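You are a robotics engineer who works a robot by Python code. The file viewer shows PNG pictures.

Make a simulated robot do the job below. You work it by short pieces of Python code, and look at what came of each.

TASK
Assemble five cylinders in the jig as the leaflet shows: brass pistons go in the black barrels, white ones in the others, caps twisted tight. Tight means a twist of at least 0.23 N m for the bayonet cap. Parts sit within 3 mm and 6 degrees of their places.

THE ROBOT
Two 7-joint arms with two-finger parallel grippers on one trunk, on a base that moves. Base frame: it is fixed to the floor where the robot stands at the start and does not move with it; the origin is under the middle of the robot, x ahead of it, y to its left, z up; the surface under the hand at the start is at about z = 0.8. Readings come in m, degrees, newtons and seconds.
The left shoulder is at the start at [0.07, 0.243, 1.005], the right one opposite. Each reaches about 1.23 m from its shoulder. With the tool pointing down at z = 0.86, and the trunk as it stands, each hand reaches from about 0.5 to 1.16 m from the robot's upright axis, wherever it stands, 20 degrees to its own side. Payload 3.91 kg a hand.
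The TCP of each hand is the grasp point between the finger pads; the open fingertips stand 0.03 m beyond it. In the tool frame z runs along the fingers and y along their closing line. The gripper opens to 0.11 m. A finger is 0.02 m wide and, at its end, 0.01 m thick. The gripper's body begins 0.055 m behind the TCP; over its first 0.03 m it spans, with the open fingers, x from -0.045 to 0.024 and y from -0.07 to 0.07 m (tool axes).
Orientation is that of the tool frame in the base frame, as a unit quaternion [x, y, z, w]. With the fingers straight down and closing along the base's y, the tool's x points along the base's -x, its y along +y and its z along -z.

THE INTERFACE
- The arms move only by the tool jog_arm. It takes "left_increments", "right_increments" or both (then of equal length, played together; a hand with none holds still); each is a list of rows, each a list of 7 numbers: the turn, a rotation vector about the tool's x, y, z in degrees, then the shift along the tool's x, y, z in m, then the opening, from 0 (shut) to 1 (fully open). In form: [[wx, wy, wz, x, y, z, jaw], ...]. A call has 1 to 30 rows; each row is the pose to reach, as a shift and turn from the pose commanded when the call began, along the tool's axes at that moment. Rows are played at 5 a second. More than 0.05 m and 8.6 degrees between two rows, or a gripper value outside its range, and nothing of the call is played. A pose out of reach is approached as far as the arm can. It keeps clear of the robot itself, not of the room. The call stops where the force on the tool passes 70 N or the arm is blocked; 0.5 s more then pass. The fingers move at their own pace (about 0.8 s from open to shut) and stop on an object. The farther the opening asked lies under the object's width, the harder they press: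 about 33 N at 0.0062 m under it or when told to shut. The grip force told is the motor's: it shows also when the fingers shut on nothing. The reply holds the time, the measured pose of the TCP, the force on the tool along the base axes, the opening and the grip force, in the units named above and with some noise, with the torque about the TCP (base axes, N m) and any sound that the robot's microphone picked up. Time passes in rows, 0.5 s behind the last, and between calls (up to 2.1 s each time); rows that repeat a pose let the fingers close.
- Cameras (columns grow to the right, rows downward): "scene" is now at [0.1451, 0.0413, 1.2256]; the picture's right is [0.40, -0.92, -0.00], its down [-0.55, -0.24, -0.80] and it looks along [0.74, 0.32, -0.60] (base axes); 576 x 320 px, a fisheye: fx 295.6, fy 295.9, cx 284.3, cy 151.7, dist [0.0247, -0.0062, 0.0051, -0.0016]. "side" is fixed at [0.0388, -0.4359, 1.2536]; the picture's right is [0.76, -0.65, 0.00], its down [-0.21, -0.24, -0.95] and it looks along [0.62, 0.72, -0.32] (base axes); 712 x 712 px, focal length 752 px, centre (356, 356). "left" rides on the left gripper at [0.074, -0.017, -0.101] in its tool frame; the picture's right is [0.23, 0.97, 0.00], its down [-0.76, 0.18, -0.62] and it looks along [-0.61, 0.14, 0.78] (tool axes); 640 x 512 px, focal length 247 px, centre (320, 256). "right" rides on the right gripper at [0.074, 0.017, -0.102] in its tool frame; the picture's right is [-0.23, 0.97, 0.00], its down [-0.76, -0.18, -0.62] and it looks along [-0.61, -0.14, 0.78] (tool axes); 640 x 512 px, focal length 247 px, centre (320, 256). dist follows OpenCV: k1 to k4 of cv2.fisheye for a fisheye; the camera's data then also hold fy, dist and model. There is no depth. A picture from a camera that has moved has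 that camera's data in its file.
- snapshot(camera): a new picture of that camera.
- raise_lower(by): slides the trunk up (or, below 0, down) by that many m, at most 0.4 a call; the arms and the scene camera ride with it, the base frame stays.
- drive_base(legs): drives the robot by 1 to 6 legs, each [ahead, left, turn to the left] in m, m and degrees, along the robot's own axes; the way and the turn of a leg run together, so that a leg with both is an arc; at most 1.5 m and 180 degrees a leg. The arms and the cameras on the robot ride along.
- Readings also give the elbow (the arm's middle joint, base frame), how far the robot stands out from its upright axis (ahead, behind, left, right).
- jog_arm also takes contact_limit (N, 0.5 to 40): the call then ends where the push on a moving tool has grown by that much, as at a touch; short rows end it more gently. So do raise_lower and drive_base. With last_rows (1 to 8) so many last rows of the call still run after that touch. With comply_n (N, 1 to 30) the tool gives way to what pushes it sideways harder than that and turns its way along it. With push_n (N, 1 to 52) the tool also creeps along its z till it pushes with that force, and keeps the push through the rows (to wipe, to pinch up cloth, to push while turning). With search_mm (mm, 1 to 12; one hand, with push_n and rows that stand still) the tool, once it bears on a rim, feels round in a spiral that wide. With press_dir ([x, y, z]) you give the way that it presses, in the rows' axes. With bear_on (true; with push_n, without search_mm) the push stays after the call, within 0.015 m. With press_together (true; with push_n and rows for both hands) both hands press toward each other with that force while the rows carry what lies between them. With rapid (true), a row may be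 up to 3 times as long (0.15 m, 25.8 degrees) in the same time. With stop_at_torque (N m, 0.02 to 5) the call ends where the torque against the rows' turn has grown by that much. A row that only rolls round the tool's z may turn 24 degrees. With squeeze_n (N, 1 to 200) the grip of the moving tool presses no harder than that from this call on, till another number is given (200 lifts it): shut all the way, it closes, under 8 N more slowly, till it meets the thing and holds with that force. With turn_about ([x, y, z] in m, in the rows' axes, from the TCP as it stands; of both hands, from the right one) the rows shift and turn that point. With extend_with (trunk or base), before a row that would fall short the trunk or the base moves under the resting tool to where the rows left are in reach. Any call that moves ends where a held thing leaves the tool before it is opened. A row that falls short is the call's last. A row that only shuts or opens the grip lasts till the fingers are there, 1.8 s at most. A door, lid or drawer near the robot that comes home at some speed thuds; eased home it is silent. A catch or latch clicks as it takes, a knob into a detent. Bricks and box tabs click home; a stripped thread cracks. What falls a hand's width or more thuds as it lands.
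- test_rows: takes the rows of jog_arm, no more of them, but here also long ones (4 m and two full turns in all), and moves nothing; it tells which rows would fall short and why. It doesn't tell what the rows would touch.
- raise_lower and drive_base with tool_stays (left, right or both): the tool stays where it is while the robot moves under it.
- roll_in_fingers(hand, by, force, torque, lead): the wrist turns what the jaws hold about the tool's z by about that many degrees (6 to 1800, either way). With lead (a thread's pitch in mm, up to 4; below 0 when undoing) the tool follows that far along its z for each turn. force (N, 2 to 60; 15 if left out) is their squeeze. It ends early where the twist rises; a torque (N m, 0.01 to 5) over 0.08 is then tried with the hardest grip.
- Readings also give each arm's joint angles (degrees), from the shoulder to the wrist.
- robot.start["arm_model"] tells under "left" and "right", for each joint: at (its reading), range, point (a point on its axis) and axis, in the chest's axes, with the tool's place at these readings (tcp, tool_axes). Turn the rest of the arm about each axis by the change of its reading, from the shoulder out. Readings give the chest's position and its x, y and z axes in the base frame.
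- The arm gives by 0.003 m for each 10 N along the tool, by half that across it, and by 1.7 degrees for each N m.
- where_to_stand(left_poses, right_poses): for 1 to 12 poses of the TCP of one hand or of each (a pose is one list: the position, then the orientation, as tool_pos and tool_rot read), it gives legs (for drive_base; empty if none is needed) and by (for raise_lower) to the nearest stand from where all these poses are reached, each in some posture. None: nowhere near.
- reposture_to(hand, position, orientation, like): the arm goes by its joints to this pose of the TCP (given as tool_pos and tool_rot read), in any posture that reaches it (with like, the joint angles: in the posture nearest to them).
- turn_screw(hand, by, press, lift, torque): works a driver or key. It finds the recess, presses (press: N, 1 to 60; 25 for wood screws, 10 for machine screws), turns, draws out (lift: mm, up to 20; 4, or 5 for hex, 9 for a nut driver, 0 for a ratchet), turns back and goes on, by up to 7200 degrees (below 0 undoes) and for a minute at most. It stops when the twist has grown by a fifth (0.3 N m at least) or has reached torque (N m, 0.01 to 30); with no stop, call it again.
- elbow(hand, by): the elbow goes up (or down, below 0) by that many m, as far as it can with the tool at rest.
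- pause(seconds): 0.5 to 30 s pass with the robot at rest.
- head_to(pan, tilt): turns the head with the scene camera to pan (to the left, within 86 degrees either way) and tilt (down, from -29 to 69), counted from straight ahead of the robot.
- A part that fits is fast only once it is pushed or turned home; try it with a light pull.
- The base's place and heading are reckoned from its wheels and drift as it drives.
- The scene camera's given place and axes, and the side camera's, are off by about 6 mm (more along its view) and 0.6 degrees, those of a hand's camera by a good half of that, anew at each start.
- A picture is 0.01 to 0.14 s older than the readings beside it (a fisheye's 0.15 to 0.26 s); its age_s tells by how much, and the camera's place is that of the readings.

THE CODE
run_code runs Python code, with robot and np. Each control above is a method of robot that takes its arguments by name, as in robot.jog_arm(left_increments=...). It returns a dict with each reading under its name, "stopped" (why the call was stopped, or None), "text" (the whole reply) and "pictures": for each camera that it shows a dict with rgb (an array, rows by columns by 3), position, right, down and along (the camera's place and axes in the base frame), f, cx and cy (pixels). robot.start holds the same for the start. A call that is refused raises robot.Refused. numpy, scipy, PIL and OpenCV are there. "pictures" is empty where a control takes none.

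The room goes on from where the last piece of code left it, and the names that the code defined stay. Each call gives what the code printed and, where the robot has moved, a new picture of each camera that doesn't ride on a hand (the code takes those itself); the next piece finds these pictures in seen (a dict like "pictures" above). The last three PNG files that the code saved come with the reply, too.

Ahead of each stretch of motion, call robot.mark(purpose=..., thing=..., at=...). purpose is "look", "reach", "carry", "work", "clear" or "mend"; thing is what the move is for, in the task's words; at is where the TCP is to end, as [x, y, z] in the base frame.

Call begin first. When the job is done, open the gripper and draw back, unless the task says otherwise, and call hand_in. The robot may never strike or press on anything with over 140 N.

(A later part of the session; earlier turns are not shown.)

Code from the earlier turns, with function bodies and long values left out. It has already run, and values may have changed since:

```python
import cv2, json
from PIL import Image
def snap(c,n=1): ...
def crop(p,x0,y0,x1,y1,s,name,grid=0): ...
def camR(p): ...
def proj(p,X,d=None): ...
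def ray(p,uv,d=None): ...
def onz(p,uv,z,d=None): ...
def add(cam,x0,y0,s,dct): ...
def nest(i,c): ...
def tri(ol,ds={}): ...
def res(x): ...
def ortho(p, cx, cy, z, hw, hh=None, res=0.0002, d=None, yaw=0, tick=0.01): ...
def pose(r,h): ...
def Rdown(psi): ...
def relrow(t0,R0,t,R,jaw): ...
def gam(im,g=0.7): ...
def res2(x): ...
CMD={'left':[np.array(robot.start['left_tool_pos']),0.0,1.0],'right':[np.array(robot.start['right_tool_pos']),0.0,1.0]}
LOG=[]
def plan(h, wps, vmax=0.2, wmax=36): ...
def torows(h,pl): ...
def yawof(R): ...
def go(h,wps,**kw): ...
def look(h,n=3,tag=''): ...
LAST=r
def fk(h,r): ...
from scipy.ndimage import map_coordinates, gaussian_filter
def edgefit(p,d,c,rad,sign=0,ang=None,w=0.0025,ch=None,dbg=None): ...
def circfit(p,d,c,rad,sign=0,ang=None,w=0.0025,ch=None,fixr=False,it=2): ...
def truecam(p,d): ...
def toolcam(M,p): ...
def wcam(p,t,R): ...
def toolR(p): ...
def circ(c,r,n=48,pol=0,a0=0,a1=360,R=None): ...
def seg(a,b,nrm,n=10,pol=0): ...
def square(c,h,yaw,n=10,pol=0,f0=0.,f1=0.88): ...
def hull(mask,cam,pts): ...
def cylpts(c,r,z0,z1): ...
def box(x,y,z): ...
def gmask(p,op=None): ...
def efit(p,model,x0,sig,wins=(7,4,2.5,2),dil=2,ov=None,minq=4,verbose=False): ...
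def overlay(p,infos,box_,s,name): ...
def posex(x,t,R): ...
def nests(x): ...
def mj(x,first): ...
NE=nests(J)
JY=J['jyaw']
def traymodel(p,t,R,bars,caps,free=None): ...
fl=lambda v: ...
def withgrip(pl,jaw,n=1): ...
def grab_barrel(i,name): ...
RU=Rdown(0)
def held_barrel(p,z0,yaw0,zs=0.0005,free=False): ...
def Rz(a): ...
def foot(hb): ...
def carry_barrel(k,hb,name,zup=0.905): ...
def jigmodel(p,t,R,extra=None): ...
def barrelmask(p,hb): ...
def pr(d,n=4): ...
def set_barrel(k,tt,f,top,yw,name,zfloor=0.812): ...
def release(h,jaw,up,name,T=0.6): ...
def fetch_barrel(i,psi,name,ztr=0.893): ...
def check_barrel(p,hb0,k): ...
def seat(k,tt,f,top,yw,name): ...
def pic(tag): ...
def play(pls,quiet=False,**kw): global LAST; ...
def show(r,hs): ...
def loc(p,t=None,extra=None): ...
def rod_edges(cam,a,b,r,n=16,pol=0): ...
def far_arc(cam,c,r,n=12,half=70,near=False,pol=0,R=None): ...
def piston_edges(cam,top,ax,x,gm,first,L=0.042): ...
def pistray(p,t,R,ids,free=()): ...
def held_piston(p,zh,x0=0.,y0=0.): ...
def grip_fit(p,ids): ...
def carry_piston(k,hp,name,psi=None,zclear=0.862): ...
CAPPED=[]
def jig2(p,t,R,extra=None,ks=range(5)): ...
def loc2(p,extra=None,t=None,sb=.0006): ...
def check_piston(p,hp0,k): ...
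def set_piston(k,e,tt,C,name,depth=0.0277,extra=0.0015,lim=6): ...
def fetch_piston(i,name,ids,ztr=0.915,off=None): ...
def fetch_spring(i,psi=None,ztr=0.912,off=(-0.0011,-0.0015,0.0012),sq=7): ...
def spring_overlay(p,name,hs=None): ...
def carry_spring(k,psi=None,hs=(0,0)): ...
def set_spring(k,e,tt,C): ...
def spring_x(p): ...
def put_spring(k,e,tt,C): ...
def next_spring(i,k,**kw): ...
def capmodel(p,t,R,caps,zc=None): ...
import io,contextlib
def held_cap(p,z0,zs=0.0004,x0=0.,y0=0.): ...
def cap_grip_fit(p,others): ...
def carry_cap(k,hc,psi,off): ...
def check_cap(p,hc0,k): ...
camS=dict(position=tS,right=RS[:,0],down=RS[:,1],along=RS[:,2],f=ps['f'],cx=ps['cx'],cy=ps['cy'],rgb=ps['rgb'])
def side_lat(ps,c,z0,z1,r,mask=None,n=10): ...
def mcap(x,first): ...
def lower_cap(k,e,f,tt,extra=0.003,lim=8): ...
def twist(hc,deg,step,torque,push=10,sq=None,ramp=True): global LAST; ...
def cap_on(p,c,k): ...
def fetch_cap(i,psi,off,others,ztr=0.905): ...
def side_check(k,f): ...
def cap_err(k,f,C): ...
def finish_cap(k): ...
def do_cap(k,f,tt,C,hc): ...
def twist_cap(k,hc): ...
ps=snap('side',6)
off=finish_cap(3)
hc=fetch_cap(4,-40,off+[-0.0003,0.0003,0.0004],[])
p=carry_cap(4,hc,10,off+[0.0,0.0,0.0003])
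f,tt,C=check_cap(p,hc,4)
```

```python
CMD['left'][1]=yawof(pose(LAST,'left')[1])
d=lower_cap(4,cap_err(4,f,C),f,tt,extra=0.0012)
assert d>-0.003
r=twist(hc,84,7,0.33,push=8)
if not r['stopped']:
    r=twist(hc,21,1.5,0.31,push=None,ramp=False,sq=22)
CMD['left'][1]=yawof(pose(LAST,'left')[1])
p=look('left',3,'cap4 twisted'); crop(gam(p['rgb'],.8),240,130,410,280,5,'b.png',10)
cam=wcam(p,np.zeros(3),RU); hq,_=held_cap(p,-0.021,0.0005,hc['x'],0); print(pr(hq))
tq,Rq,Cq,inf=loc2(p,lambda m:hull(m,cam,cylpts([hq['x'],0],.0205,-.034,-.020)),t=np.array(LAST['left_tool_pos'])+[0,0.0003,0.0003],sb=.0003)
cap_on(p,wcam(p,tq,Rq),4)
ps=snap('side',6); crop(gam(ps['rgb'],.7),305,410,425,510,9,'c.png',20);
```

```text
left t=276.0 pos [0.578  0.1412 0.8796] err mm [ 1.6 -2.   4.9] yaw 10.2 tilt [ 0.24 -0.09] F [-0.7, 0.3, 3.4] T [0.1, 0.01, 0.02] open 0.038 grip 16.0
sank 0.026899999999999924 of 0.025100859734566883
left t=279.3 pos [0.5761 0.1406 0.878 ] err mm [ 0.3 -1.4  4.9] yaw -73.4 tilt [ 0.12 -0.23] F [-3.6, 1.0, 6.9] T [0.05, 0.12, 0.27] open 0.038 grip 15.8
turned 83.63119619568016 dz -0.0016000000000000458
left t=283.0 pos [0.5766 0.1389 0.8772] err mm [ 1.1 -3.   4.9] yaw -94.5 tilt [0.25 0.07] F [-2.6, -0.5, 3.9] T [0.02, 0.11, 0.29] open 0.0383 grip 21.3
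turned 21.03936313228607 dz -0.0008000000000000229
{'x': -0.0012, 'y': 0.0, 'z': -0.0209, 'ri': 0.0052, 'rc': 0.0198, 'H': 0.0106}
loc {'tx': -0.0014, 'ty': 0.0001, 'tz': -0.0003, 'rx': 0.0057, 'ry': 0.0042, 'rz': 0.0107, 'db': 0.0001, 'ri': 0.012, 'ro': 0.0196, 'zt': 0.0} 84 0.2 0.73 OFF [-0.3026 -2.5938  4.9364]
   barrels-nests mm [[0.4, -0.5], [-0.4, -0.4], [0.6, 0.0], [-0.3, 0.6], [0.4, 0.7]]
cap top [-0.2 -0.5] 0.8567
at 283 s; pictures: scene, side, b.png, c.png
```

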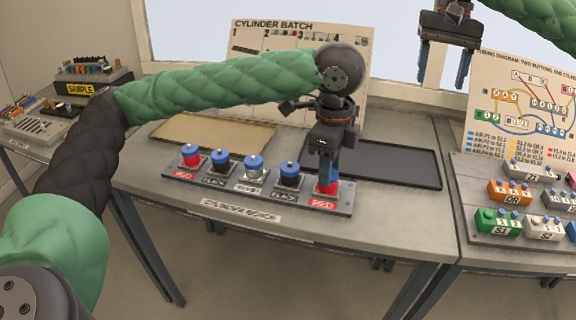

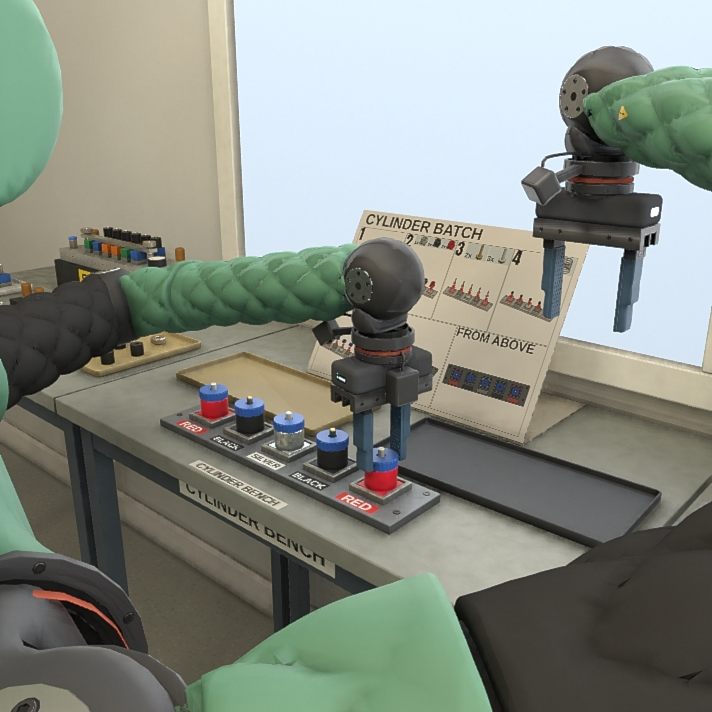

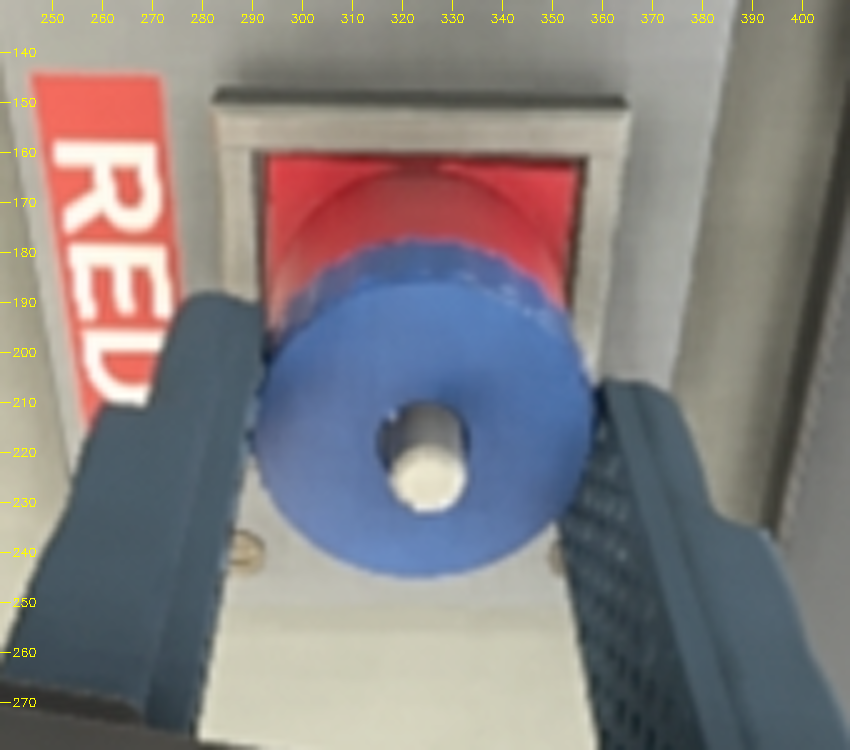

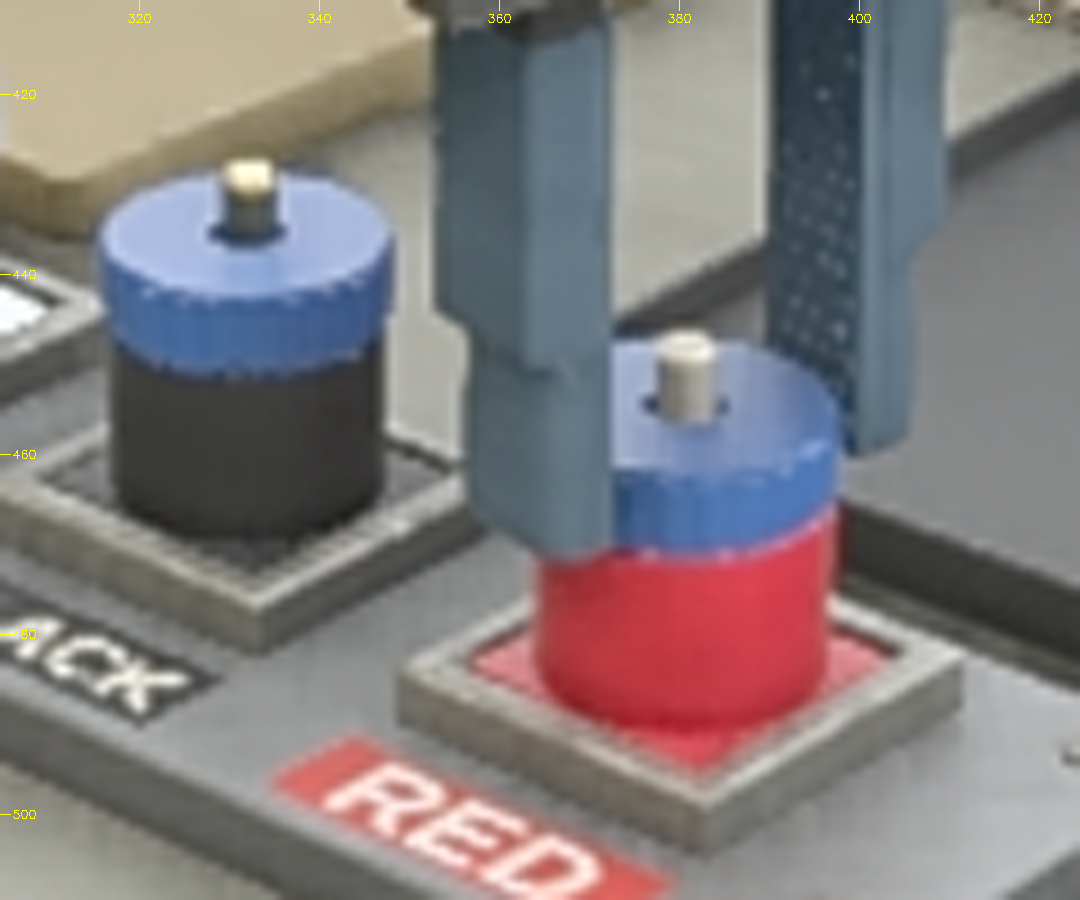

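```python
t0,R0=pose(LAST,'left'); y0=yawof(R0)
dW=np.array([-0.0003,0,0.0011]); dT=R0.T@dW
rows=[[0.,0.,float(a)]+fl(dT*min(1,(i+1)/2))+[0.] for i,a in enumerate([0,0]+list(np.arange(1,13)*1.0))]
robot.mark(purpose='work',thing='cap',at=fl(CMD['left'][0]+dW))
r=robot.jog_arm(left_increments=rows,turn_about=[0.0012,0.,0.027],stop_at_torque=0.14,squeeze_n=26)
t1,R1=pose(r,'left'); CMD['left']=[CMD['left'][0]+dW,yawof(R1),0.0]; LAST=r; LOG.append(r); show(r,['left']); print('turned',y0-yawof(R1))
```

```text
left t=286.5 pos [0.5763 0.1388 0.877 ] err mm [ 1.1 -3.1  3.6] yaw -106.0 tilt [ 0.23 -0.11] F [0.0, -1.3, 1.7] T [-0.04, -0.04, 0.46] open 0.0372 grip 26.0
turned 11.54977061747573
at 286 s; pictures: scene, side
```

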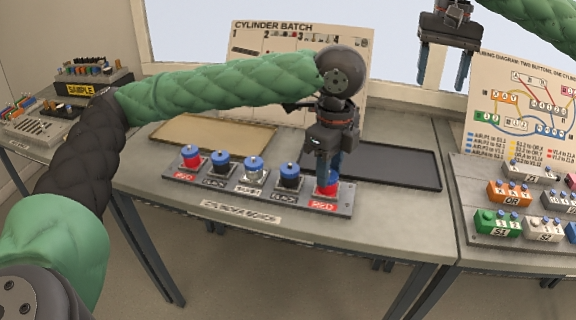

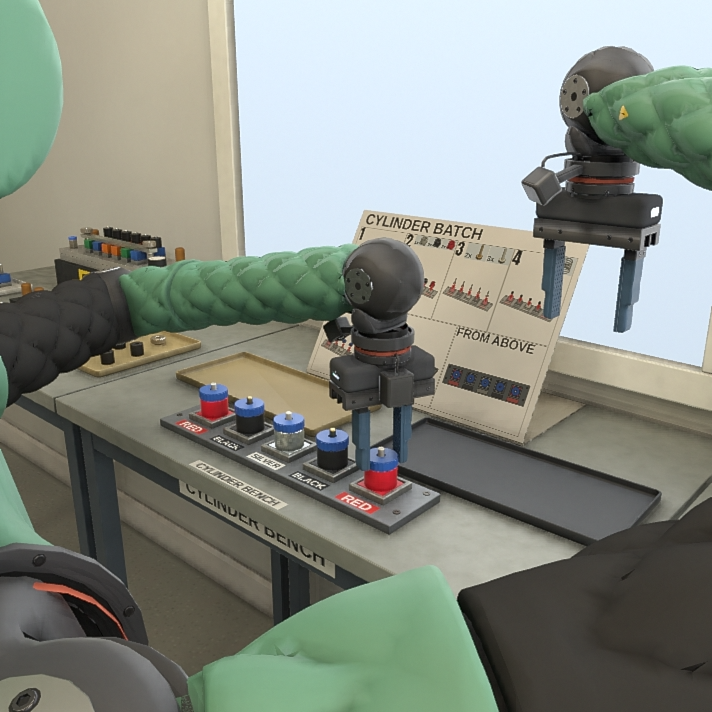

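```python
p=look('left',6,'cap4 retwisted')
ims=[]
for tag in ('c4 held','cap over n4','cap4 twisted','cap4 retwisted','c2 held','cap2 twisted'):
    q=pic(tag); cam=wcam(q,np.zeros(3),RU); hq,_=held_cap(q,-0.0212,0.0003,-.001 if '4' in tag else .0015,0)
    th=np.radians(np.linspace(120,260,1400)); zz=np.linspace(0.003,-0.014,130); A_,Z_=np.meshgrid(th,zz)
    Xw=np.c_[hq['x']+.0198*np.cos(A_.ravel()),hq['y']+.0198*np.sin(A_.ravel()),hq['z']+Z_.ravel()]; uv=proj(cam,Xw)-.5
    u=cv2.remap(q['rgb'],uv[:,0].reshape(130,-1).astype(np.float32),uv[:,1].reshape(130,-1).astype(np.float32),cv2.INTER_CUBIC)
    g=u.astype(float).mean(2); g=g-gaussian_filter(g,(1,60)); v=np.clip(128+g*12,0,255).astype(np.uint8)
    pr_=g[45:95,200:1200].mean(0); an=np.degrees(th[200:1200])
    best=max(((abs(np.sum(pr_*np.exp(-1j*np.radians(an)*n))),n) for n in range(16,50))); 
    print(tag,'ribs',best[1],[ (n,round(float(np.degrees(np.angle(np.sum(pr_*np.exp(-1j*np.radians(an)*n))))/n),1)) for n in (24,)],q['rd']['left_opening'])
    ims.append(np.dstack([v]*3))
Image.fromarray(np.vstack(ims)).save('a.png')
print([l for r_ in LOG for l in r_['text'].split('\n') if any(w in l.lower() for w in ('sound','crack','click','thud','heard'))])
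```

```text
c4 held ribs 22 [(24, -5.5)] 0.038
cap over n4 ribs 21 [(24, 4.8)] 0.038
cap4 twisted ribs 21 [(24, 4.2)] 0.0383
cap4 retwisted ribs 21 [(24, 6.6)] 0.0372
c2 held ribs 22 [(24, 3.5)] 0.0381
cap2 twisted ribs 21 [(24, -0.4)] 0.0382
[]
at 286 s; pictures: a.png
```

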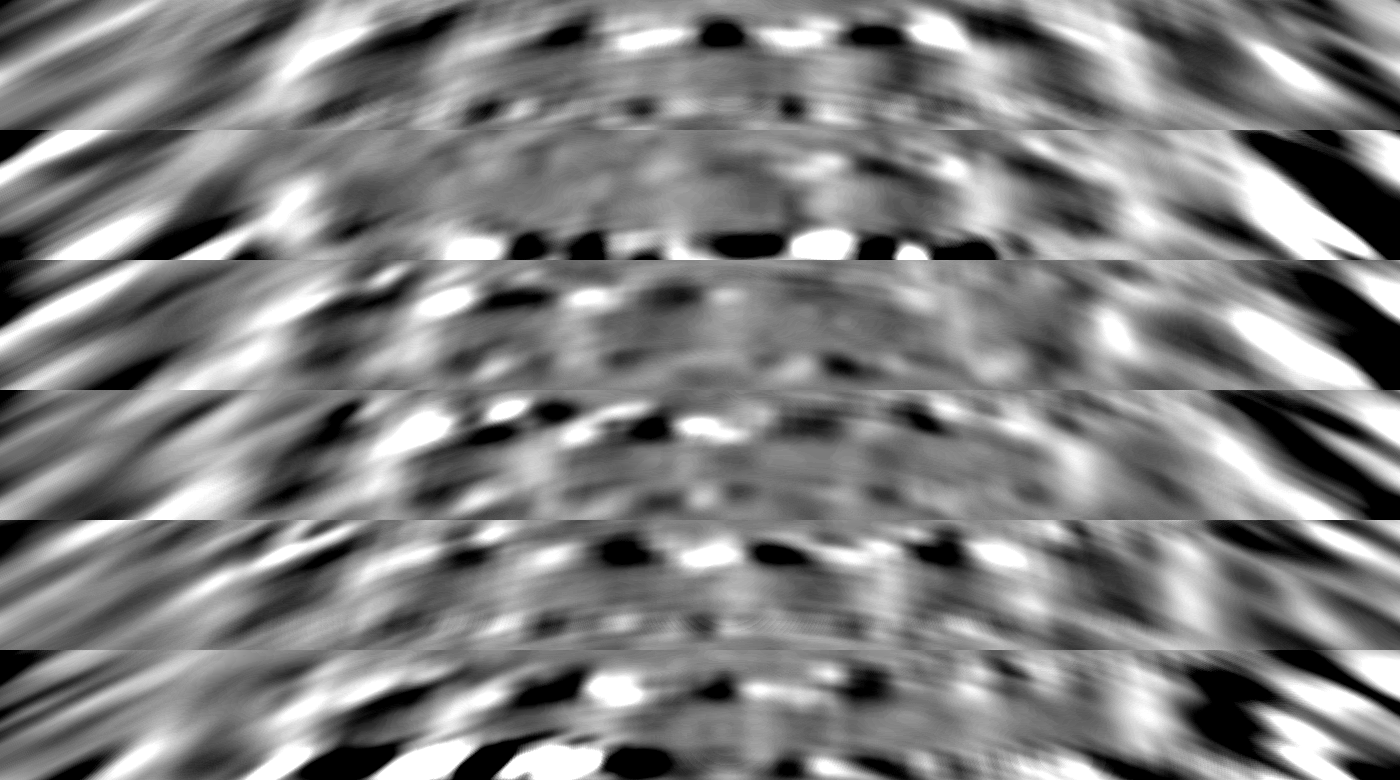

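```python
c=CMD['left'][0].copy(); end=[0.56,0.27,1.03]
robot.mark(purpose='clear',thing='cap',at=end)
e0=np.r_[c,CMD['left'][1],0.5]; CMD['left'][2]=0.5
pl_=plan('left',[dict(z=c[2]+0.05,T=0.9),dict(p=end,psi=-60,jaw=1.0,ov=0.35,T=2.2)])
r=play({'left':np.vstack([e0,pl_])})
CAPPED.append(4)
p=look('left',6,'final')
tq,Rq,Cq,inf=loc2(p,sb=.0003,t=np.array(LAST['left_tool_pos'])+[0,0.0003,0.0003])
crop(gam(p['rgb'],.8),100,0,520,300,3.5,'a.png',20)
ps=snap('side',8); camS['rgb']=ps['rgb']; crop(gam(ps['rgb'],.8),150,360,450,540,5,'c.png',20)
for k in range(5):
    u2,rr,w,i_=side_lat(ps,NE[k][:2],.828,.843,.0195)
    def mcap(x,first):
        c=np.r_[NE[k][:2],x['z']]+x['u']*w; m=np.zeros((712,712),np.uint8); hull(m,camS,cylpts(c,.005,c[2],.868))
        return camS,[(far_arc(camS,c,x['rc'],30,85),m),(far_arc(camS,c-[0,0,.011],x['rc'],30,85,near=True),None)]
    o_,i2=efit(ps,mcap,dict(u=0,z=.857,rc=.02),dict(u=.003,z=.003,rc=.0005),wins=(2.5,1.5,1.5))
    print(k,'barrel lateral %.1f mm, cap lateral %.1f mm, cap top %.4f'%(u2,o_['u']*1000,o_['z']))
ims=[]
for k in range(5):
    q=pic(f'cap{k} released') if k<4 else pic('cap4 retwisted')
    with contextlib.redirect_stdout(io.StringIO()): tq,Rq,Cq,inf=loc2(q,sb=.0003,t=np.array(q['rd']['left_tool_pos'])+[0,0.0003,0.0003])
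    c=wcam(q,tq,Rq); c['rgb']=gam(q['rgb'],.65); ims.append(ortho(c,*NE[k],0.029,res=0.00018,yaw=JY,tick=0))
Image.fromarray(np.hstack(ims)).save('b.png')
```

```text
left t=290.2 pos [0.5619 0.2697 1.0315] err mm [ 1.9 -0.3  1.5] yaw -60.9 tilt [ 0.2  -0.12] F [-0.7, -0.7, -0.3] T [0.02, -0.02, 0.02] open 0.1081 grip 0.1
loc {'tx': -0.0002, 'ty': -0.0002, 'tz': 0.0004, 'rx': -0.004, 'ry': 0.0177, 'rz': 0.04, 'db': -0.0001, 'ri': 0.012, 'ro': 0.0196, 'zt': 0.0} 239 0.27 0.92 OFF [ 1.6595 -0.229   2.1642]
   barrels-nests mm [[0.4, -0.5], [-0.4, -0.4], [0.6, 0.0], [-0.3, 0.6], [0.4, 0.7]]
0 barrel lateral -0.3 mm, cap lateral -1.2 mm, cap top 0.8564
1 barrel lateral -0.9 mm, cap lateral -0.9 mm, cap top 0.8560
2 barrel lateral -0.7 mm, cap lateral -0.7 mm, cap top 0.8567
3 barrel lateral -0.6 mm, cap lateral -0.6 mm, cap top 0.8562
4 barrel lateral -0.1 mm, cap lateral -0.4 mm, cap top 0.8564
at 290 s; pictures: scene, side, a.png, c.png, b.png
```

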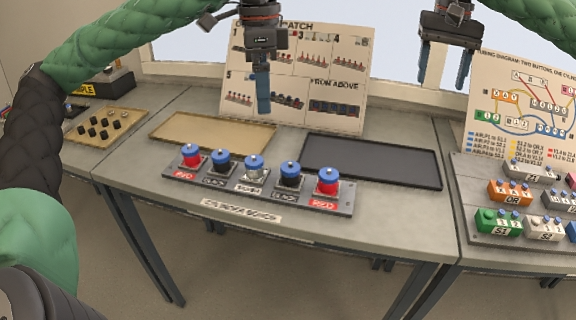

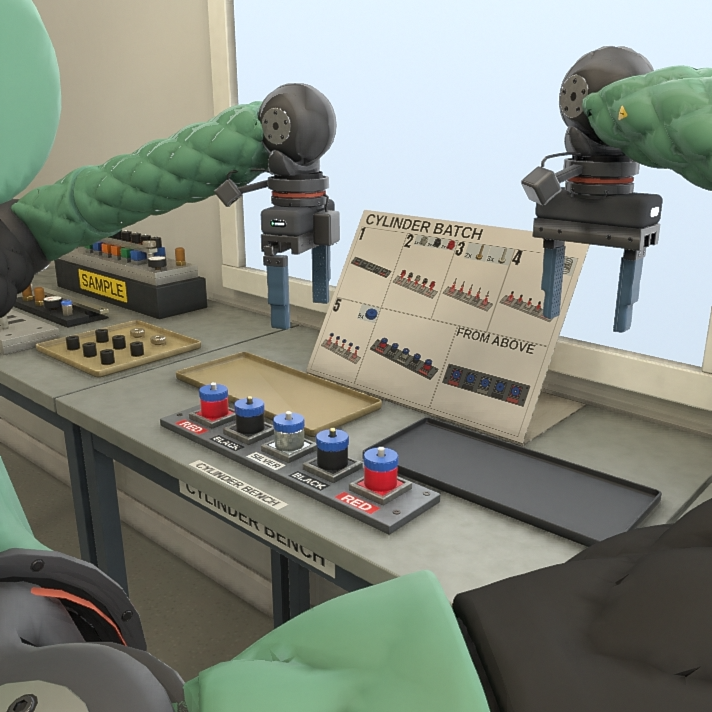

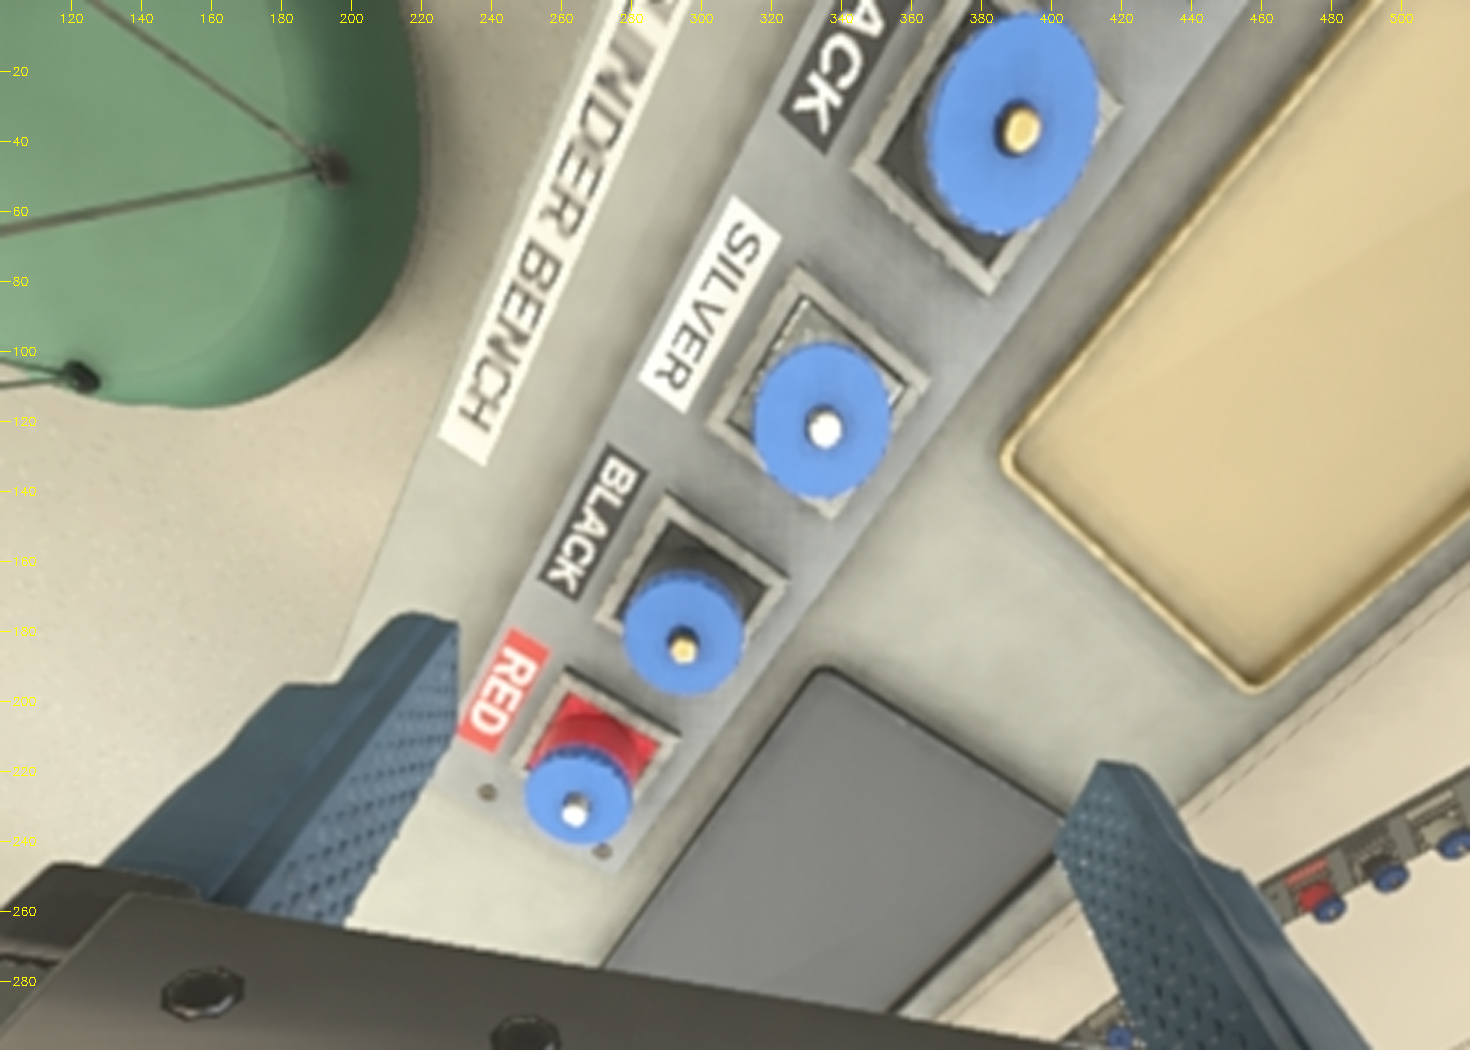

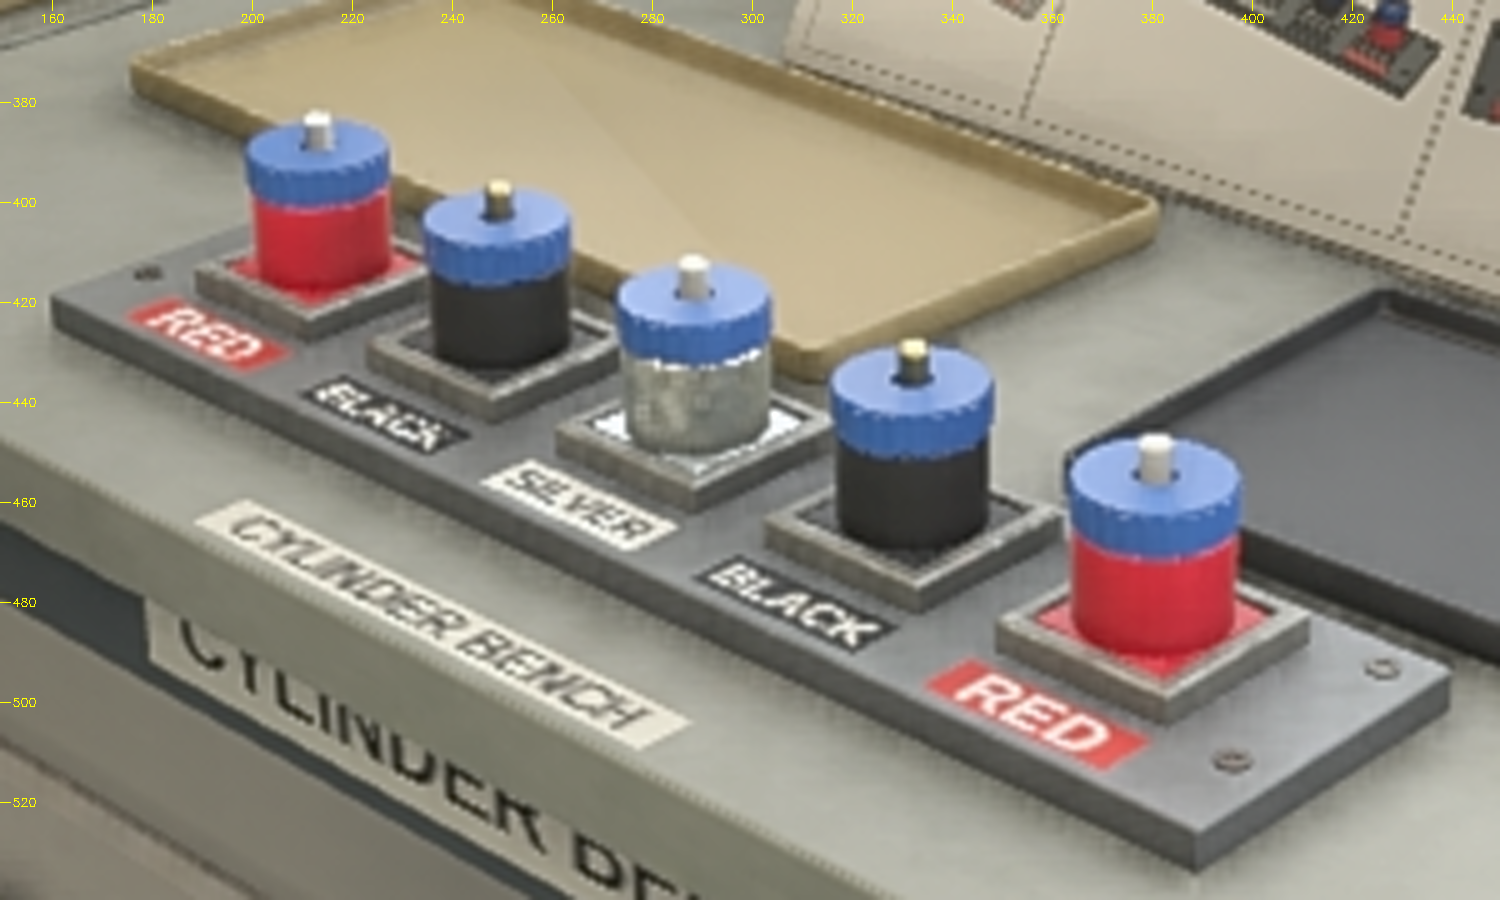

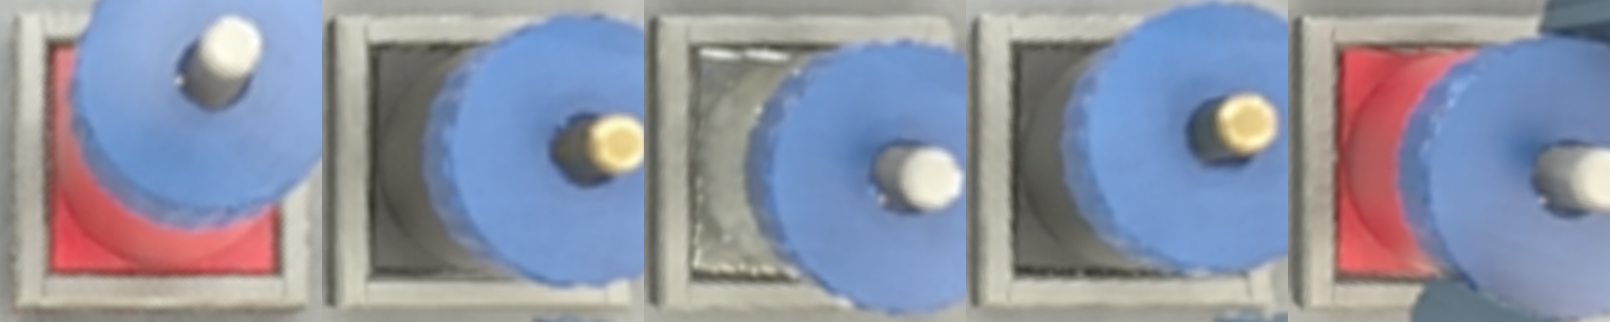

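Request:
hand_in()

```text
Handed in.
```

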